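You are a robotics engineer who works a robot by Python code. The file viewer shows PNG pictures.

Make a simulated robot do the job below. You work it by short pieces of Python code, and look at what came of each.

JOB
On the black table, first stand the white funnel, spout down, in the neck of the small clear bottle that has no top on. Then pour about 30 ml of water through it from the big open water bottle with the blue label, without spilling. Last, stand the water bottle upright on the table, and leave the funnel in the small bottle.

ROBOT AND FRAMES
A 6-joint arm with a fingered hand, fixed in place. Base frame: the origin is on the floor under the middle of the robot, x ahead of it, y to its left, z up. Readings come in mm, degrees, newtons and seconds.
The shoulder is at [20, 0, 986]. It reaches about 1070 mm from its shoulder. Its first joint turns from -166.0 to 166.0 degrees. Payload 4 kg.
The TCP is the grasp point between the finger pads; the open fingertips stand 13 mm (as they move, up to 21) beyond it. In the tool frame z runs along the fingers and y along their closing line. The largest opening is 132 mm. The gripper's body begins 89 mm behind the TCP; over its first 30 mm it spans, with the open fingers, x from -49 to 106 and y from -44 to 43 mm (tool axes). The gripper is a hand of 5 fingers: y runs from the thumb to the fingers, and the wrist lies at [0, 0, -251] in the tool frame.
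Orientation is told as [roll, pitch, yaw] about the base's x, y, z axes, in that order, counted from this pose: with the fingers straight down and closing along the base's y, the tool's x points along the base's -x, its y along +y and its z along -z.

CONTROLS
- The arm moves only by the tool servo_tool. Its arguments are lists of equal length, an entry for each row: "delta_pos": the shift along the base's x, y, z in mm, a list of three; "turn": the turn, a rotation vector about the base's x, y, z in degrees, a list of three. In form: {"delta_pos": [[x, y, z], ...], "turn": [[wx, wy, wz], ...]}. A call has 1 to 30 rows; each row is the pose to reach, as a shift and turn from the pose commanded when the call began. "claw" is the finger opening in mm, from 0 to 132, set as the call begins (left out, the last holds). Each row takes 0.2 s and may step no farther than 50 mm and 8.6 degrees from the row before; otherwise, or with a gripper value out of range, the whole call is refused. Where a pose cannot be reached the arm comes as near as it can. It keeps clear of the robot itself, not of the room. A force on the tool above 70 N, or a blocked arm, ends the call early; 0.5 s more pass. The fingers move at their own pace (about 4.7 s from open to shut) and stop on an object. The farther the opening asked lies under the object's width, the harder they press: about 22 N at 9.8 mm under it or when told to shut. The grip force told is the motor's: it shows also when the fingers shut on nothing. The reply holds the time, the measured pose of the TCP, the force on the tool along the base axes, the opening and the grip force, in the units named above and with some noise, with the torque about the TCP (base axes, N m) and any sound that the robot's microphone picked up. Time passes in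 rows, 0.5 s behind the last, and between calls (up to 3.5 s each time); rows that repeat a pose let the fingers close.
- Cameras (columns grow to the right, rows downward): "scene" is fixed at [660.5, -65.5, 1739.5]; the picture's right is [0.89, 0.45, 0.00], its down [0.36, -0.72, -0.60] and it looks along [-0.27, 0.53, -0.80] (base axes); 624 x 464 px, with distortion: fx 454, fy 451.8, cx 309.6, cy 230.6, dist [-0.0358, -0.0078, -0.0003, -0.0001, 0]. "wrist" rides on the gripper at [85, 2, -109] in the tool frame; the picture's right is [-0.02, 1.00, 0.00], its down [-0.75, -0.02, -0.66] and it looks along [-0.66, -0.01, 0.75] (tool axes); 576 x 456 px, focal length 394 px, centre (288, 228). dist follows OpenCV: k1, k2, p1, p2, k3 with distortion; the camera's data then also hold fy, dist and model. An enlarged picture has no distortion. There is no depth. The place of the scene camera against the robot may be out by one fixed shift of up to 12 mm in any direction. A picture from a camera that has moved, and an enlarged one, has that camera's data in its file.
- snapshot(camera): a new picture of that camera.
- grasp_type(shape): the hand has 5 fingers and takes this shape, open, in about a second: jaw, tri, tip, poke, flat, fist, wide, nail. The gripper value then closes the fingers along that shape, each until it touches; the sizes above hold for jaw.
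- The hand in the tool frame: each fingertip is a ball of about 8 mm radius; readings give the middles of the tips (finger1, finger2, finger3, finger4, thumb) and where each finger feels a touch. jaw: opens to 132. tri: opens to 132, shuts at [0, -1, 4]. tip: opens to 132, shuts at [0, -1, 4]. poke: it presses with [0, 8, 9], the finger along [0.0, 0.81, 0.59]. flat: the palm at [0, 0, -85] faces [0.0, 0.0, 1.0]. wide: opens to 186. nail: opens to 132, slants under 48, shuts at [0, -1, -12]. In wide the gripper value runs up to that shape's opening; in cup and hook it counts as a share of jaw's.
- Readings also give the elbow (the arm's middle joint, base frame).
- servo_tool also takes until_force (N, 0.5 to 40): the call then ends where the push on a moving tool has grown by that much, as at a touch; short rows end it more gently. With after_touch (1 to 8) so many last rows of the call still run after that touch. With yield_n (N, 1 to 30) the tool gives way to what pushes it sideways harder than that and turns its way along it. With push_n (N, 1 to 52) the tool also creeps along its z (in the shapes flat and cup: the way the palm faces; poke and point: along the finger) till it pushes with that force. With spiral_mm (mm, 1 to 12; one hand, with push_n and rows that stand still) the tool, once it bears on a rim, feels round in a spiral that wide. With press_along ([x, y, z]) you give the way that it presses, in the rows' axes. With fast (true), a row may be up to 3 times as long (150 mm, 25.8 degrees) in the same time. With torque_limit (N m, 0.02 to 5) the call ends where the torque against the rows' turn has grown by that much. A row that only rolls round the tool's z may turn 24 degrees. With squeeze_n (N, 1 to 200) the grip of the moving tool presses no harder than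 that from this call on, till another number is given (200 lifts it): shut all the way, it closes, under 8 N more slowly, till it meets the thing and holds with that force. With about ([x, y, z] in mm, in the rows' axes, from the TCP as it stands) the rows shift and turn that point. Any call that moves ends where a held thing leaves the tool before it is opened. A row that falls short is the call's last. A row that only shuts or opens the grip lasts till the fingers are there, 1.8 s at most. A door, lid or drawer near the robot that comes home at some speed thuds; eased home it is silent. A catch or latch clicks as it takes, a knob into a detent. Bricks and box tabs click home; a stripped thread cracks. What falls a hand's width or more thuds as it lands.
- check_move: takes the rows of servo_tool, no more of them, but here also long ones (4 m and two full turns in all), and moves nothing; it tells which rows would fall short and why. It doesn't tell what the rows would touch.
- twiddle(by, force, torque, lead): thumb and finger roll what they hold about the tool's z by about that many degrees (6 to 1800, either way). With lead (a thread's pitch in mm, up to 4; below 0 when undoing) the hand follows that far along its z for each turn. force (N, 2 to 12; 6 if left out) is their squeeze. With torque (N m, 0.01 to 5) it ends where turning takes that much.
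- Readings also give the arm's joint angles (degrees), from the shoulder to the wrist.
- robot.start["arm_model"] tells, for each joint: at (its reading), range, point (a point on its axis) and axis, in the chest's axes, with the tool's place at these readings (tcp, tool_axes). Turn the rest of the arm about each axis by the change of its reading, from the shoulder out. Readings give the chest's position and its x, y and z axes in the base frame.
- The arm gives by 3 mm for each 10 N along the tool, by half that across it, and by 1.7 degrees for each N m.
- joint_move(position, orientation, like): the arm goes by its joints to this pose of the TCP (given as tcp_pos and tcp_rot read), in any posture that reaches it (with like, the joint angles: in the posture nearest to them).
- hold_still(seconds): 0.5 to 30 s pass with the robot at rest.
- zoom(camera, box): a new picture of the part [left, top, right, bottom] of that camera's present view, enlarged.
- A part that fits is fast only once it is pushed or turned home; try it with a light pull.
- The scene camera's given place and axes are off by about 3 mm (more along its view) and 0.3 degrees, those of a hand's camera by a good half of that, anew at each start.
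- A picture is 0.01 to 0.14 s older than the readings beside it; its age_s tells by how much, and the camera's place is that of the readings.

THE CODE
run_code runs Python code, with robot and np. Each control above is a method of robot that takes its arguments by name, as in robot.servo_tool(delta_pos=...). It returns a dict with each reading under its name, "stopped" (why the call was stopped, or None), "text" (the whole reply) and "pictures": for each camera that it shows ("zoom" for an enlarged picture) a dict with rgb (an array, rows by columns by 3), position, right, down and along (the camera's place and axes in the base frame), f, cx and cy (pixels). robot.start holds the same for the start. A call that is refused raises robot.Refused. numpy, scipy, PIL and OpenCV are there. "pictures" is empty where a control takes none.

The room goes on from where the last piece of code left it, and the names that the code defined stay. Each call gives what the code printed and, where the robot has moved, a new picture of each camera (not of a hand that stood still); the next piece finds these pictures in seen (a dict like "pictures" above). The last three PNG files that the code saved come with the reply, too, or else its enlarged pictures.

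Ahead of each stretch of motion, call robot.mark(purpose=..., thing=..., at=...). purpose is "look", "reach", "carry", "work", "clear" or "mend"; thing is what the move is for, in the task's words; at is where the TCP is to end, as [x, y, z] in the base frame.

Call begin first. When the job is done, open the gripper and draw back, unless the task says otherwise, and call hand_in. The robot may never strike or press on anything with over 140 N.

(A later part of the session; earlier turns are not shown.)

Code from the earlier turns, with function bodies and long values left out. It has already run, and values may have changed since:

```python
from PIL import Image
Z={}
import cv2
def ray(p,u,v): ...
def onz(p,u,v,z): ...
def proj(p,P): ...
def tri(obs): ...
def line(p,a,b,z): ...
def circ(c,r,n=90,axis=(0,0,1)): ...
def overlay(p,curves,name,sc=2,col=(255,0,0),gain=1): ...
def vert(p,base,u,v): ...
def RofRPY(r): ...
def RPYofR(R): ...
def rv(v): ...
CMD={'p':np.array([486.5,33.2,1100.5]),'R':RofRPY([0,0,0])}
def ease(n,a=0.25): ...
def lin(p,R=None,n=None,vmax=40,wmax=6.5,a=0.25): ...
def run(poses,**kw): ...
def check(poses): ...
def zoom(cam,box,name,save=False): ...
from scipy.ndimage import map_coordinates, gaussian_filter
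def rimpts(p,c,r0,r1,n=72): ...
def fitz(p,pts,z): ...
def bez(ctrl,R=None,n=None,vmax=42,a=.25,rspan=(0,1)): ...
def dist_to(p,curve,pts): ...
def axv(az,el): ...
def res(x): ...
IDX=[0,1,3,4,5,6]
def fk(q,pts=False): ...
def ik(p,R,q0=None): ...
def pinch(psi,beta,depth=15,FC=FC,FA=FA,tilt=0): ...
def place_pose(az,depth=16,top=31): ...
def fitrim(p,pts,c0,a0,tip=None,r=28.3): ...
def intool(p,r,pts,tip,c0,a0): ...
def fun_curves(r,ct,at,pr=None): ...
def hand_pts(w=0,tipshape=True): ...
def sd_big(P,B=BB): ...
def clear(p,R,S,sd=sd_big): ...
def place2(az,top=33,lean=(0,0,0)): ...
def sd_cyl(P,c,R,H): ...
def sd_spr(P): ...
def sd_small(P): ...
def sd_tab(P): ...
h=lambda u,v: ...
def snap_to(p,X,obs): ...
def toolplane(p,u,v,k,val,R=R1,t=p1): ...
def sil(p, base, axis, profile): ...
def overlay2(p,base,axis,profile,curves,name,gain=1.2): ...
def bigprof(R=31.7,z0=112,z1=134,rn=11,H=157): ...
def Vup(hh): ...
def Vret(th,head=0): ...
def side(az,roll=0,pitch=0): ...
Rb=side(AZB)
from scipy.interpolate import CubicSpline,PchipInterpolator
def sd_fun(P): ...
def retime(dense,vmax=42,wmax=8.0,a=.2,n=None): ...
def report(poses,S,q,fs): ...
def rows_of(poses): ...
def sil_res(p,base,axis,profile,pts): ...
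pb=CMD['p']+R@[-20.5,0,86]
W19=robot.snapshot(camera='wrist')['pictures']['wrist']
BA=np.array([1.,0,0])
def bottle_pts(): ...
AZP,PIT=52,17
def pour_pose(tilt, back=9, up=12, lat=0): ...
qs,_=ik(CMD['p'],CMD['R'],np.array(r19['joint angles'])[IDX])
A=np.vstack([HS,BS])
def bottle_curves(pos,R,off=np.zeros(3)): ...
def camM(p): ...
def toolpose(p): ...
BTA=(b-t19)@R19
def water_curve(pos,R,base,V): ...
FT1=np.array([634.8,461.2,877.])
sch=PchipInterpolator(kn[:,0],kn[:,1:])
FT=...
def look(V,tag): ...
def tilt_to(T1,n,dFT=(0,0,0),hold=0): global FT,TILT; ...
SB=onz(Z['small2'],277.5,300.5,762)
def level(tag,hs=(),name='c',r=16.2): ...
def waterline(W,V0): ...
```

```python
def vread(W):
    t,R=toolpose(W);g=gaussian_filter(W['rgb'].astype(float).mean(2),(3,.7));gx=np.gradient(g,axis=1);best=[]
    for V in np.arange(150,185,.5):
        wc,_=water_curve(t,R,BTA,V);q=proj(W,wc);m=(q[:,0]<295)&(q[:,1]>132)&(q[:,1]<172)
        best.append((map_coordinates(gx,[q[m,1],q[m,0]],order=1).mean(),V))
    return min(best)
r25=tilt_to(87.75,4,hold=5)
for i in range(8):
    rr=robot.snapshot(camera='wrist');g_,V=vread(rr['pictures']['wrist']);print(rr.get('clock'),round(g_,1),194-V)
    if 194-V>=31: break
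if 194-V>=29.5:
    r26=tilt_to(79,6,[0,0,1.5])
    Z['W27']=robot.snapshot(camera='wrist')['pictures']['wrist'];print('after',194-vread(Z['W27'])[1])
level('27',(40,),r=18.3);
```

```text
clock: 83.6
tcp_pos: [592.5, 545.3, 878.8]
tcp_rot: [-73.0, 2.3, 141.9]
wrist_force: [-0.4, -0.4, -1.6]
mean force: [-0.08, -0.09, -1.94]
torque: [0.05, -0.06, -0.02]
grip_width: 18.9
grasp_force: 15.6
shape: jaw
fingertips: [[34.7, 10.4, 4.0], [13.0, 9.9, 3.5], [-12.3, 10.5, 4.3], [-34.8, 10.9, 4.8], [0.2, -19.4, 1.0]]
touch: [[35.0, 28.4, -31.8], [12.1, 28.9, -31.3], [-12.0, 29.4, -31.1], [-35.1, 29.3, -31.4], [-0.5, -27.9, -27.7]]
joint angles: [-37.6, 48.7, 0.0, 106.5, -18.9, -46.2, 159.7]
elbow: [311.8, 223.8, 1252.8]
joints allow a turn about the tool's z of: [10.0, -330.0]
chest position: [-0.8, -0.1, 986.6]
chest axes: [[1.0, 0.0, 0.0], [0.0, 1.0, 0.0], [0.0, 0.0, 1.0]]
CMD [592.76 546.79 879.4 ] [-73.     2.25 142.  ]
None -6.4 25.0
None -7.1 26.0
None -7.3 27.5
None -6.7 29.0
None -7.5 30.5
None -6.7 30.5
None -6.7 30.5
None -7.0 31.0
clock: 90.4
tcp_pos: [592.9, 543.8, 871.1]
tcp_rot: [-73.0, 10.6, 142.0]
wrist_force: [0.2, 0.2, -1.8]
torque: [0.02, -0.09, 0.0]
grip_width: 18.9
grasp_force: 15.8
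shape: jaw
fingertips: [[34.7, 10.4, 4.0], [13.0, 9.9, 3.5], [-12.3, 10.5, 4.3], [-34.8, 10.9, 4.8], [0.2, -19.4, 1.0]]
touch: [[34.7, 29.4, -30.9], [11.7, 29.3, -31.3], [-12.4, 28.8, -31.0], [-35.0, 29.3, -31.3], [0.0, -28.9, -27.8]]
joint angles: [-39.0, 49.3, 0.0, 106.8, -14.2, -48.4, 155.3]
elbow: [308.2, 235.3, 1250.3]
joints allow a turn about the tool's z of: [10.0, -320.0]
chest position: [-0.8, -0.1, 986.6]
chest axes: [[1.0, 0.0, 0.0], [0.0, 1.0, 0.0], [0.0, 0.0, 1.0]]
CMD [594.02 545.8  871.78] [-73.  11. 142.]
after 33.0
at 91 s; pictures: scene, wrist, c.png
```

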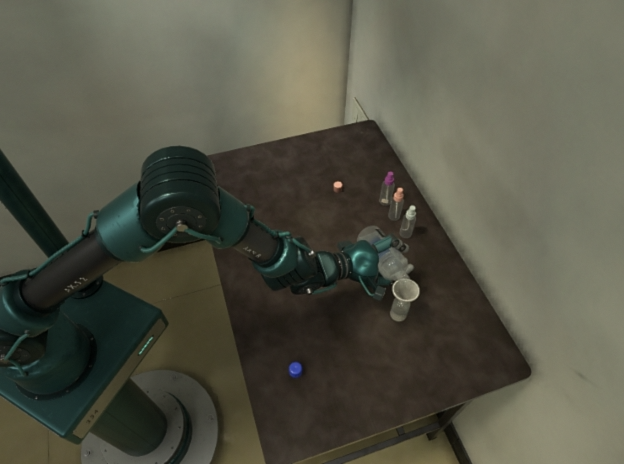

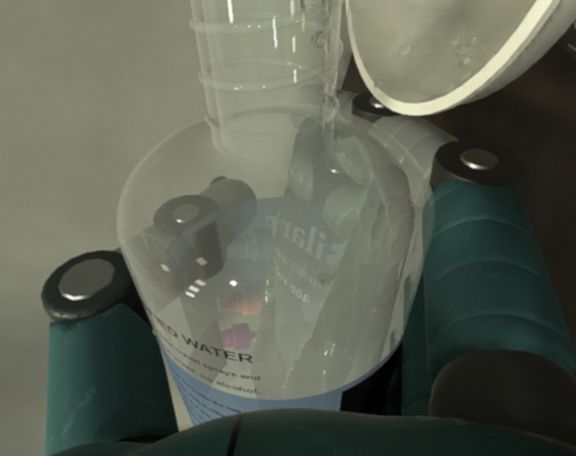

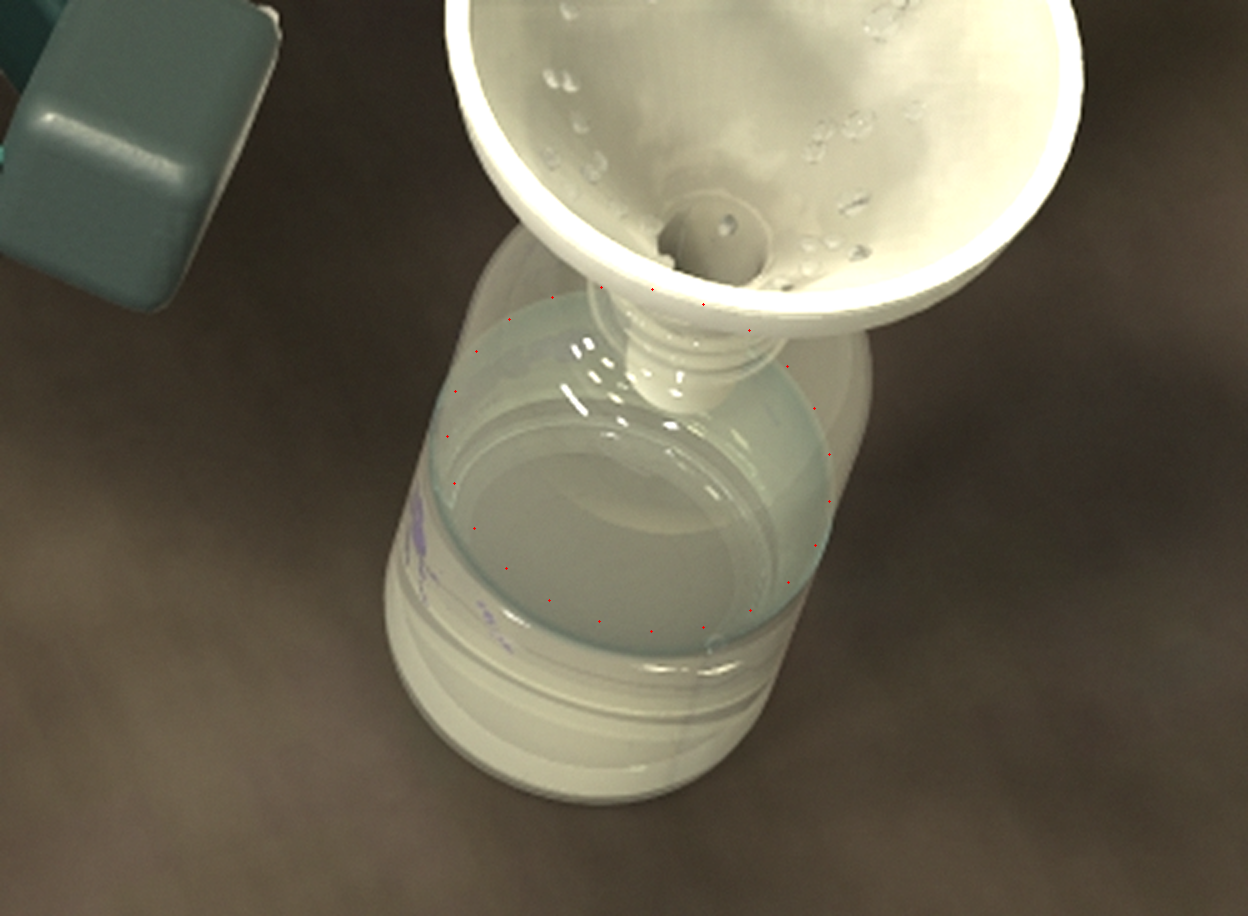

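```python
FTn=FT.copy();dense=[]
for t in np.linspace(0,1,40):
    FT=FTn+(FT1-FTn)*min(1,2*t);T=79-21*t;dense.append(pour_pose(T,*sch(T)))
qE,_=ik(*dense[-1],np.array([-45,50,108,3,-53,150]))
dAZ=2.5;Rd=rv([0,0,dAZ])@Rb;pd=np.array([20,0,0])+rv([0,0,dAZ])@(pb-[20,0,0])
qd,_=ik(pd+[0,0,5],Rd,qs);print(qE,qd,pd)
K=np.array([qE,[-45.3,50.5,113,0,-63.3,126],[-43.8,53,119,0,-79,100],[-41.6,55.2,120.7,-0.7,-85.8,89.4],qd])
sp=PchipInterpolator([0,.3,.62,.87,1],K)
dense+=[fk(sp(t)) for t in np.linspace(0,1,150)[1:]]
P4=retime(dense,vmax=14,wmax=5.5,a=.28)
q=report(P4,A,np.array(r26['joint angles'])[IDX],(sd_fun,sd_small,sd_spr,sd_tab))
c=check(P4)
if 'every row' in c['text'] and min(clear(p,R,A,sd_fun)[0] for p,R in P4)>2.5:
    robot.mark(purpose="carry",thing="big open water bottle",at=pd.round().tolist())
    r28=run(P4)
    q=zoom('scene',[300,225,460,345],'s28');overlay(q,[],'b',gain=1.3)
```

```text
[-44.92  50.15 107.54   3.45 -53.28 150.13] [-41.35  56.92 120.27  -0.99 -87.18  89.01] [553.59 471.89 840.5 ]
[594. 546. 871.] [-39.  49. 107. -13. -49. 155.] 0.0 [5.2, 25.2, 96.2, 68.7]
[593. 547. 871.] [-40.  49. 107. -11. -49. 155.] 0.0 [6.4, 25.8, 96.0, 66.8]
[592. 547. 870.] [-41.  49. 107.  -9. -50. 154.] 0.0 [8.4, 27.1, 95.8, 64.3]
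[591. 548. 869.] [-42.  50. 107.  -5. -51. 153.] 0.0 [11.1, 29.3, 95.6, 61.9]
[590. 549. 869.] [-44.  50. 107.  -1. -52. 151.] 0.0 [10.9, 30.8, 95.7, 59.5]
[590. 549. 869.] [-45.  50. 108.   3. -53. 150.] 0.0 [9.9, 32.9, 96.1, 54.5]
[580. 550. 868.] [-45.  50. 109.   2. -55. 144.] 0.0 [16.1, 40.2, 99.4, 49.0]
[571. 550. 867.] [-45.  50. 110.   1. -58. 138.] 0.0 [21.7, 46.9, 98.9, 44.3]
[564. 548. 867.] [-45.  50. 112.   0. -60. 133.] 0.0 [26.3, 52.9, 101.0, 40.6]
[558. 544. 868.] [-45.  50. 113.   0. -63. 127.] 0.0 [30.2, 58.2, 104.8, 38.0]
[554. 539. 869.] [-45.  51. 114.   0. -66. 122.] 0.0 [33.6, 62.3, 110.2, 35.9]
[551. 532. 869.] [-45.  51. 115.   0. -69. 117.] 0.0 [35.9, 63.8, 117.0, 33.3]
[549. 525. 868.] [-45.  52. 116.   0. -72. 111.] 0.0 [38.0, 64.1, 124.9, 30.7]
[547. 516. 867.] [-44.  52. 118.   0. -75. 106.] 0.0 [39.8, 61.5, 133.5, 28.5]
[546. 507. 866.] [-44.  53. 119.   0. -78. 101.] 0.0 [40.7, 58.2, 142.5, 26.9]
[547. 497. 865.] [-43.  53. 120.  -0. -81.  97.] 0.0 [37.5, 51.9, 152.0, 25.8]
[550. 486. 864.] [-42.  54. 120.  -0. -83.  93.] 0.0 [32.4, 42.8, 162.1, 24.7]
[552. 476. 860.] [-42.  55. 121.  -1. -85.  90.] 0.0 [29.0, 36.3, 170.9, 21.7]
[553. 473. 853.] [-41.  56. 121.  -1. -87.  89.] 0.0 [29.5, 34.7, 174.5, 14.1]
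[554. 472. 847.] [-41.  57. 120.  -1. -87.  89.] 0.0 [28.0, 34.4, 175.2, 8.8]
[554. 472. 846.] [-41.  57. 120.  -1. -87.  89.] 0.0 [27.8, 34.4, 175.1, 7.0]
every row is in reach
fingertips at the last pose, as now bent (base frame): [[563.0, 466.0, 880.0], [563.0, 466.0, 857.0], [563.0, 466.0, 833.0], [563.0, 466.0, 810.0], [541.0, 486.0, 845.0]]
clock: 95.6
tcp_pos: [553.4, 470.2, 845.0]
tcp_rot: [-121.0, 89.7, 100.6]
wrist_force: [-0.5, -0.3, -2.2]
torque: [0.07, -0.08, -0.02]
grip_width: 18.9
grasp_force: 15.7
shape: jaw
fingertips: [[34.7, 10.4, 4.0], [13.0, 9.9, 3.5], [-12.3, 10.5, 4.3], [-34.8, 10.9, 4.8], [0.2, -19.4, 1.0]]
touch: [[35.4, 28.9, -30.9], [11.6, 29.0, -30.9], [-12.2, 28.5, -31.8], [-35.6, 29.5, -30.7], [0.0, -28.8, -27.7]]
joint angles: [-41.5, 57.0, 0.0, 120.4, 1.0, -87.7, 91.4]
elbow: [322.3, 268.1, 1198.9]
joints allow a turn about the tool's z of: [90.0, -270.0]
chest position: [-0.8, -0.1, 986.6]
chest axes: [[1.0, 0.0, 0.0], [0.0, 1.0, 0.0], [0.0, 0.0, 1.0]]
CMD [553.59 471.89 845.5 ] [138.59  90.     0.  ]
at 96 s; pictures: scene, wrist, b.png
```

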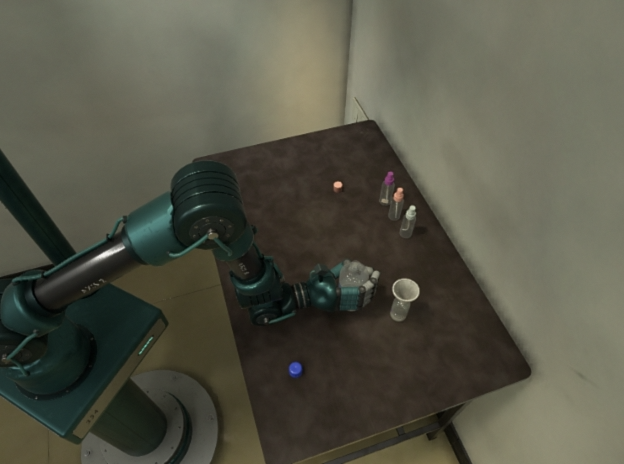

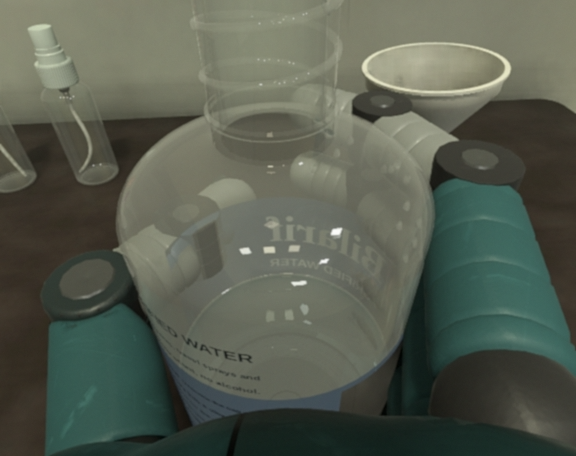

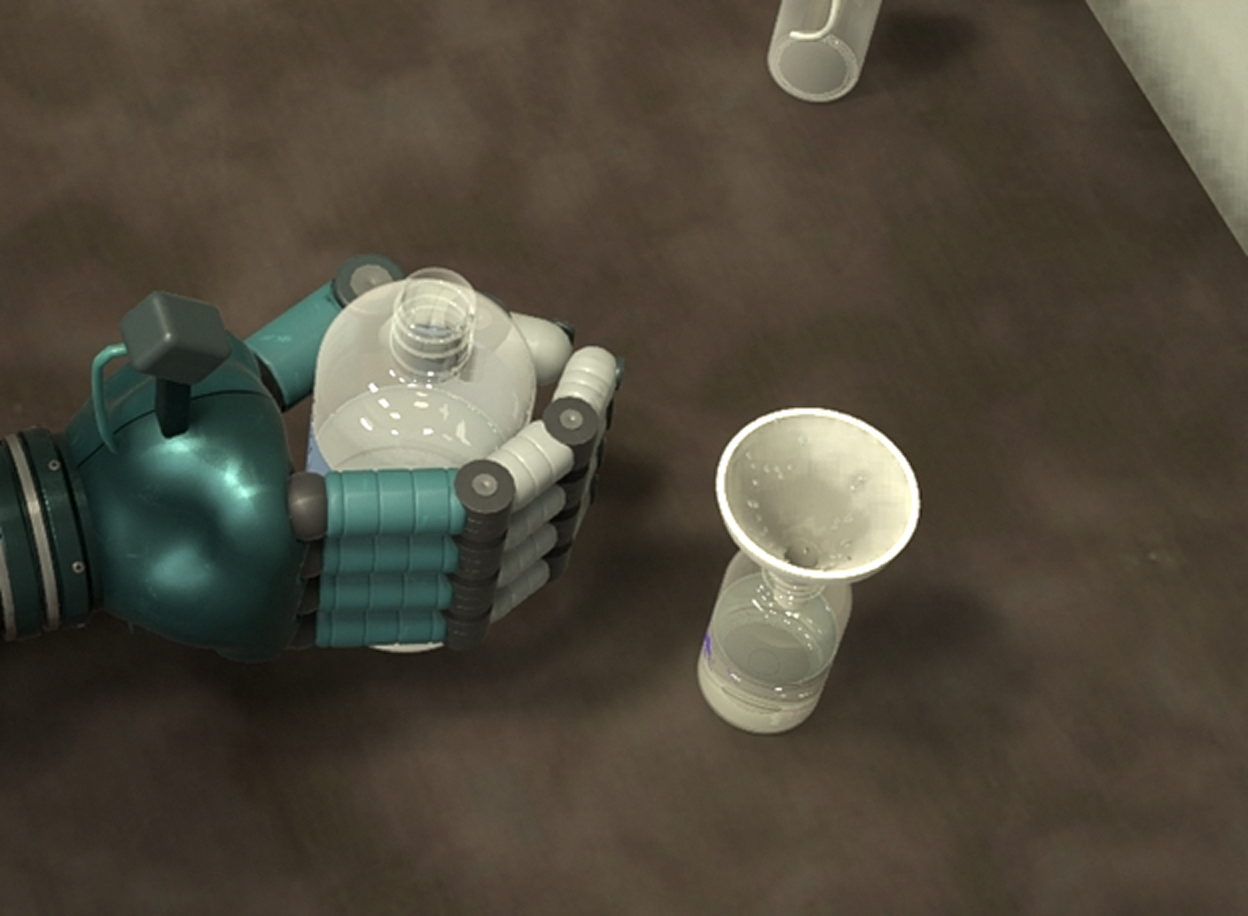

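```python
W28=robot.snapshot(camera='wrist')['pictures']['wrist']
def uplevel(W,lo,hi):
    t,R=toolpose(W);g=W['rgb'].astype(float).mean(2);rd=gaussian_filter(g,.7)-gaussian_filter(g,2.5);rd=np.clip(rd,-6,6);best=[]
    for z in np.arange(lo,hi,.1):
        q=proj(W,circ(t+R@(BTA+BA*z),31,200));m=q[:,1]<q[:,1].min()+35
        best.append((map_coordinates(rd,[q[m,1],q[m,0]],order=1).mean(),z))
    return max(best)
a_,b_=uplevel(W19,52,75),uplevel(W28,52,75);dv=(a_[1]-b_[1])*np.pi*31**2/1000;print(a_,b_,dv)
if dv>26:
    robot.mark(purpose="carry",thing="big open water bottle",at=pd.round().tolist())
    r29=run([(CMD['p']-[0,0,d],CMD['R']) for d in (1.5,3,4,4.8,5.5,6.1,6.6)],until_force=3)
```

```text
(np.float64(0.29549492373099157), np.float64(55.60000000000005)) (np.float64(4.492540290427799), np.float64(59.400000000000105)) -11.472468052379371
at 96 s; pictures: none, as the robot has not moved
```

```python
for W,z,n_ in ((W19,69,'a'),(W28,59.4,'b')):
    t,R=toolpose(W);overlay(W,[circ(t+R@(BTA+BA*z),31,30)],n_,gain=1.4)
Image.fromarray(np.hstack([np.array(Image.open(n_+'.png'))[380:820,300:840] for n_ in 'ab'])).save('c.png')
import os;os.remove('a.png');os.remove('b.png')
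robot.mark(purpose="carry",thing="big open water bottle",at=pd.round().tolist())
r29=run([(CMD['p']-[0,0,d],CMD['R']) for d in (1.5,3,4,4.8,5.5,6.1,6.6)],until_force=3)
```

```text
clock: 97.5
tcp_pos: [554.5, 470.7, 838.5]
tcp_rot: [-97.3, 89.7, 124.0]
wrist_force: [0.5, -0.3, -0.2]
torque: [0.03, -0.01, -0.01]
grip_width: 18.9
grasp_force: 15.9
shape: jaw
fingertips: [[34.7, 10.4, 4.0], [13.0, 9.9, 3.5], [-12.3, 10.5, 4.3], [-34.8, 10.9, 4.8], [0.2, -19.4, 1.0]]
touch: [[34.9, 29.8, -31.3], [12.5, 28.8, -30.6], [-12.4, 28.6, -31.4], [-35.1, 29.2, -31.3], [0.1, -28.9, -28.3]]
joint angles: [-41.5, 57.6, 0.0, 119.9, 0.4, -87.6, 90.8]
elbow: [323.6, 270.3, 1194.4]
joints allow a turn about the tool's z of: [90.0, -270.0]
chest position: [-0.8, -0.1, 986.6]
chest axes: [[1.0, 0.0, 0.0], [0.0, 1.0, 0.0], [0.0, 0.0, 1.0]]
stopped in row 7: the force on the tool changed by as much as was asked; the commanded pose now lies on the row's line, as far along as the tool got
CMD [554.5 470.7 838.5] [-97.3  89.7 124. ]
at 97 s; pictures: scene, wrist, c.png
```

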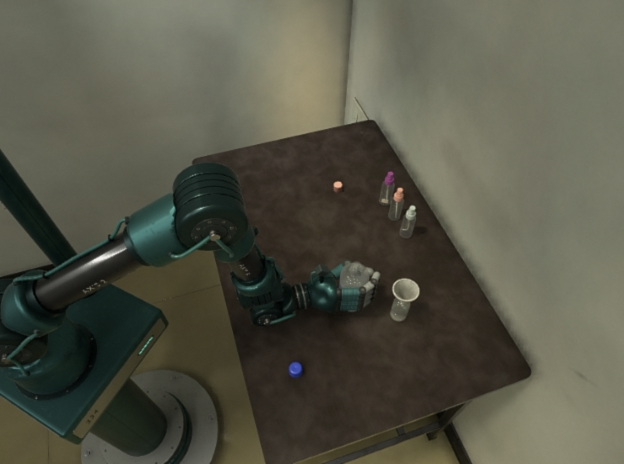

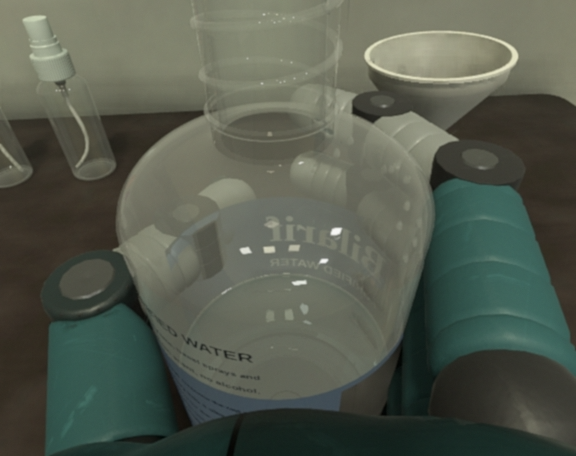

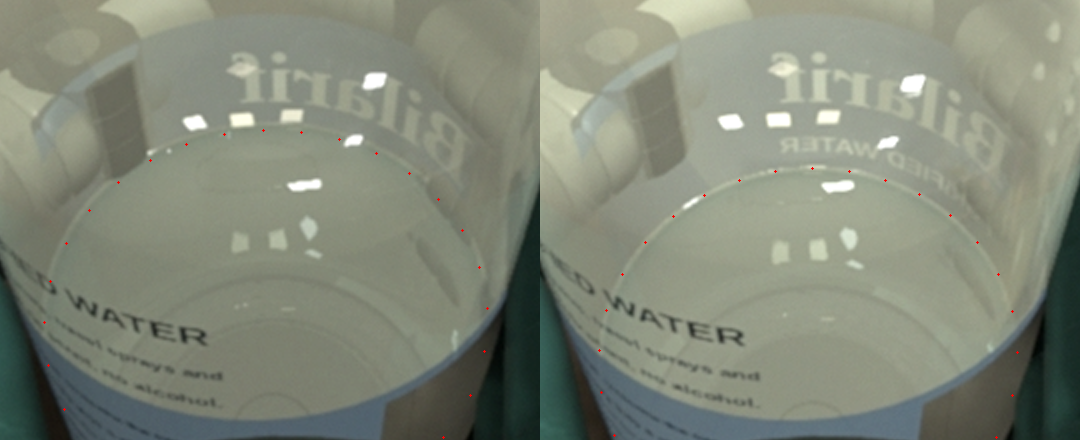

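```python
z=CMD['R'][:,2]*[1,1,0]
poses=[(CMD['p'].copy(),CMD['R'])]*12+bez([CMD['p']-55*z,CMD['p']-115*z+[0,0,50]],n=10,a=.4)
c=check(poses)
if 'every row' in c['text']:
    robot.mark(purpose="clear",thing="big open water bottle",at=poses[-1][0].round().tolist())
    r30=run(poses,claw=110)
    q=zoom('scene',[310,240,450,345],'end1');overlay(q,[],'a',gain=1.3)
    q=zoom('scene',[320,160,440,250],'end2');Image.fromarray(np.hstack([Z['others']['rgb'],q['rgb']])).save('b.png')
    q=zoom('scene',[320,168,362,200],'end3',True)
```

```text
every row is in reach
fingertips at the last pose, as now bent (base frame): [[477.0, 390.0, 925.0], [477.0, 390.0, 902.0], [477.0, 390.0, 878.0], [477.0, 390.0, 855.0], [455.0, 411.0, 890.0]]
clock: 104.3
tcp_pos: [464.9, 393.5, 891.5]
tcp_rot: [51.3, 89.9, -87.2]
wrist_force: [-0.1, 0.3, -0.3]
torque: [0.0, 0.02, -0.03]
grip_width: 110.7
grasp_force: 0.1
shape: jaw
fingertips: [[35.1, 62.8, 5.8], [12.0, 62.7, 6.5], [-11.6, 62.7, 5.4], [-35.4, 62.7, 6.7], [-0.5, -66.4, 3.1]]
joint angles: [-41.5, 49.6, 0.0, 141.4, -0.3, -101.0, 89.7]
elbow: [299.3, 247.9, 1248.1]
joints allow a turn about the tool's z of: [80.0, -260.0]
chest position: [-0.8, -0.1, 986.6]
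chest axes: [[1.0, 0.0, 0.0], [0.0, 1.0, 0.0], [0.0, 0.0, 1.0]]
CMD [468.1 394.8 888.5] [-97.3  89.7 124. ]
at 104 s; pictures: scene, wrist, a.png, b.png, end3.png
```

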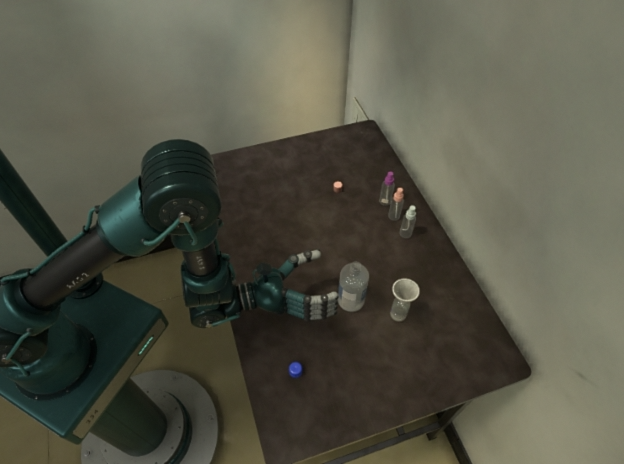

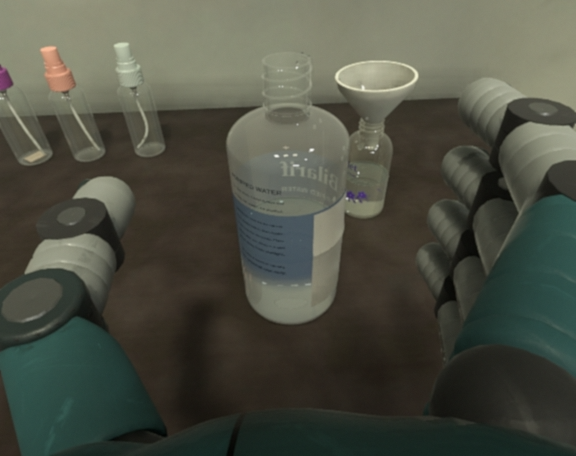

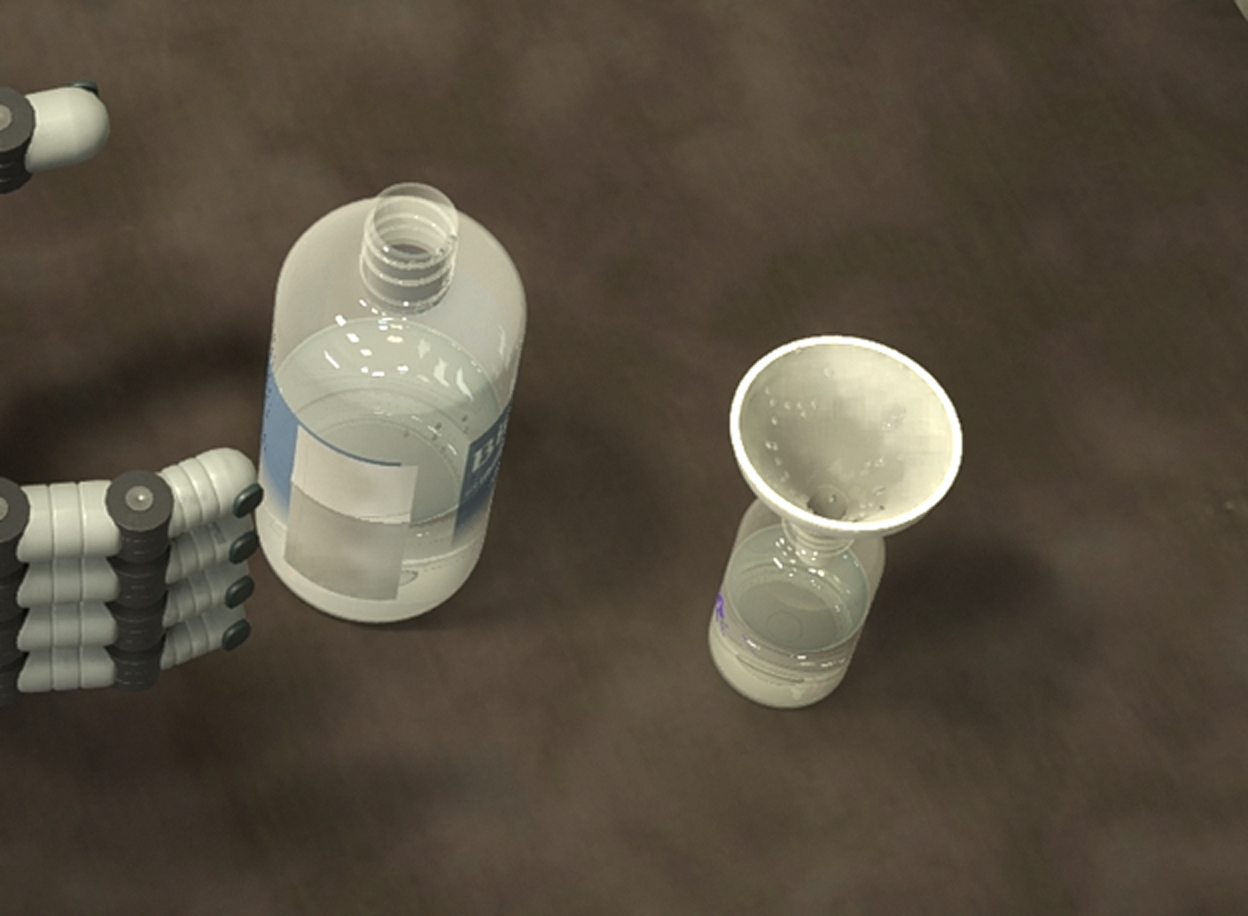

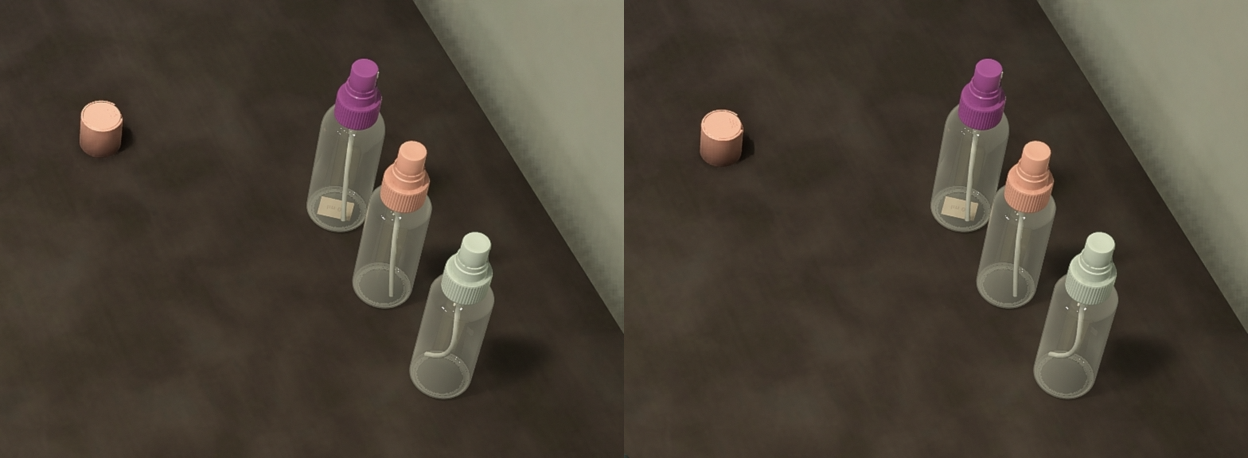

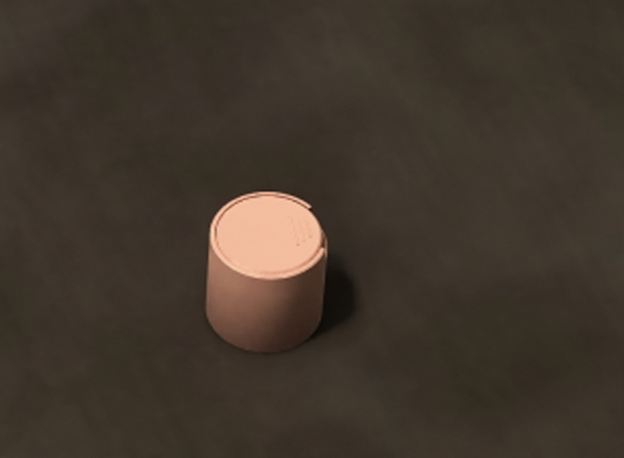

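```python
A_=Z['others']['rgb'][90:165,68:136];B_=Z['end2']['rgb'][99:174,64:132]
Image.fromarray(cv2.resize(np.hstack([A_,B_]),None,fx=9,fy=9,interpolation=cv2.INTER_CUBIC)).save('a.png')
print(onz(Z['others'],101.5,115,780)-onz(Z['end2'],97.5,124,780))
```

```text
[-0.82  7.26  0.  ]
at 104 s; pictures: a.png
```

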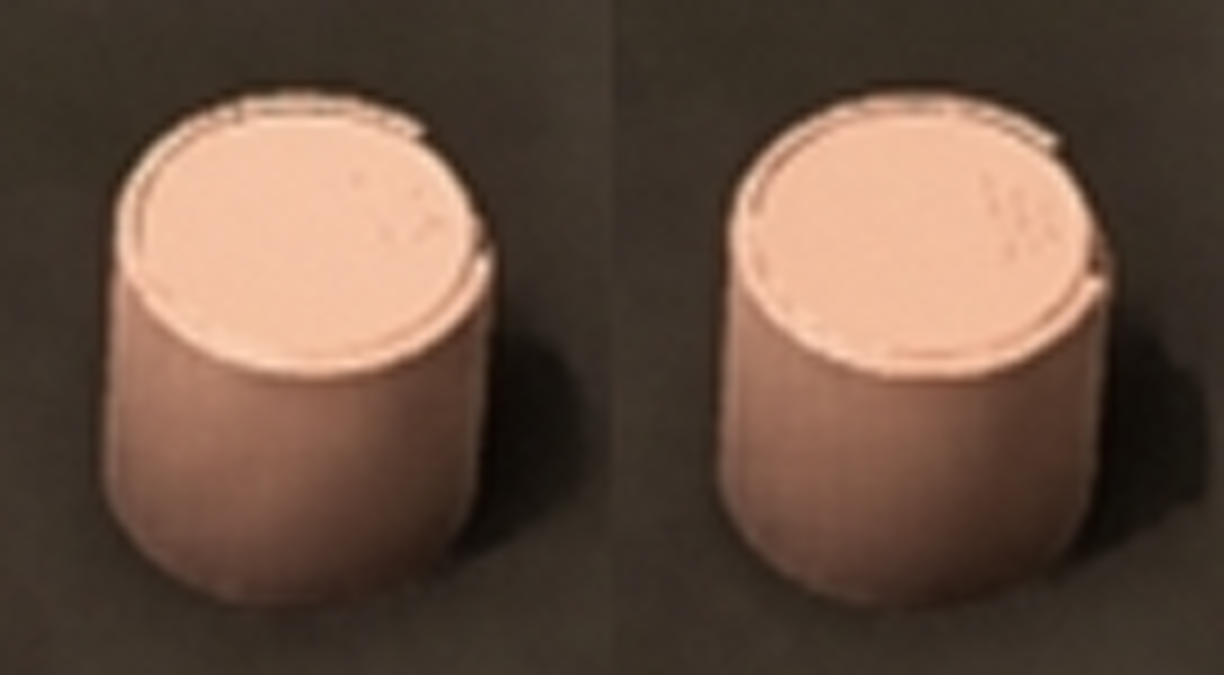

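Request:
hand_in()

```text
Handed in.
```

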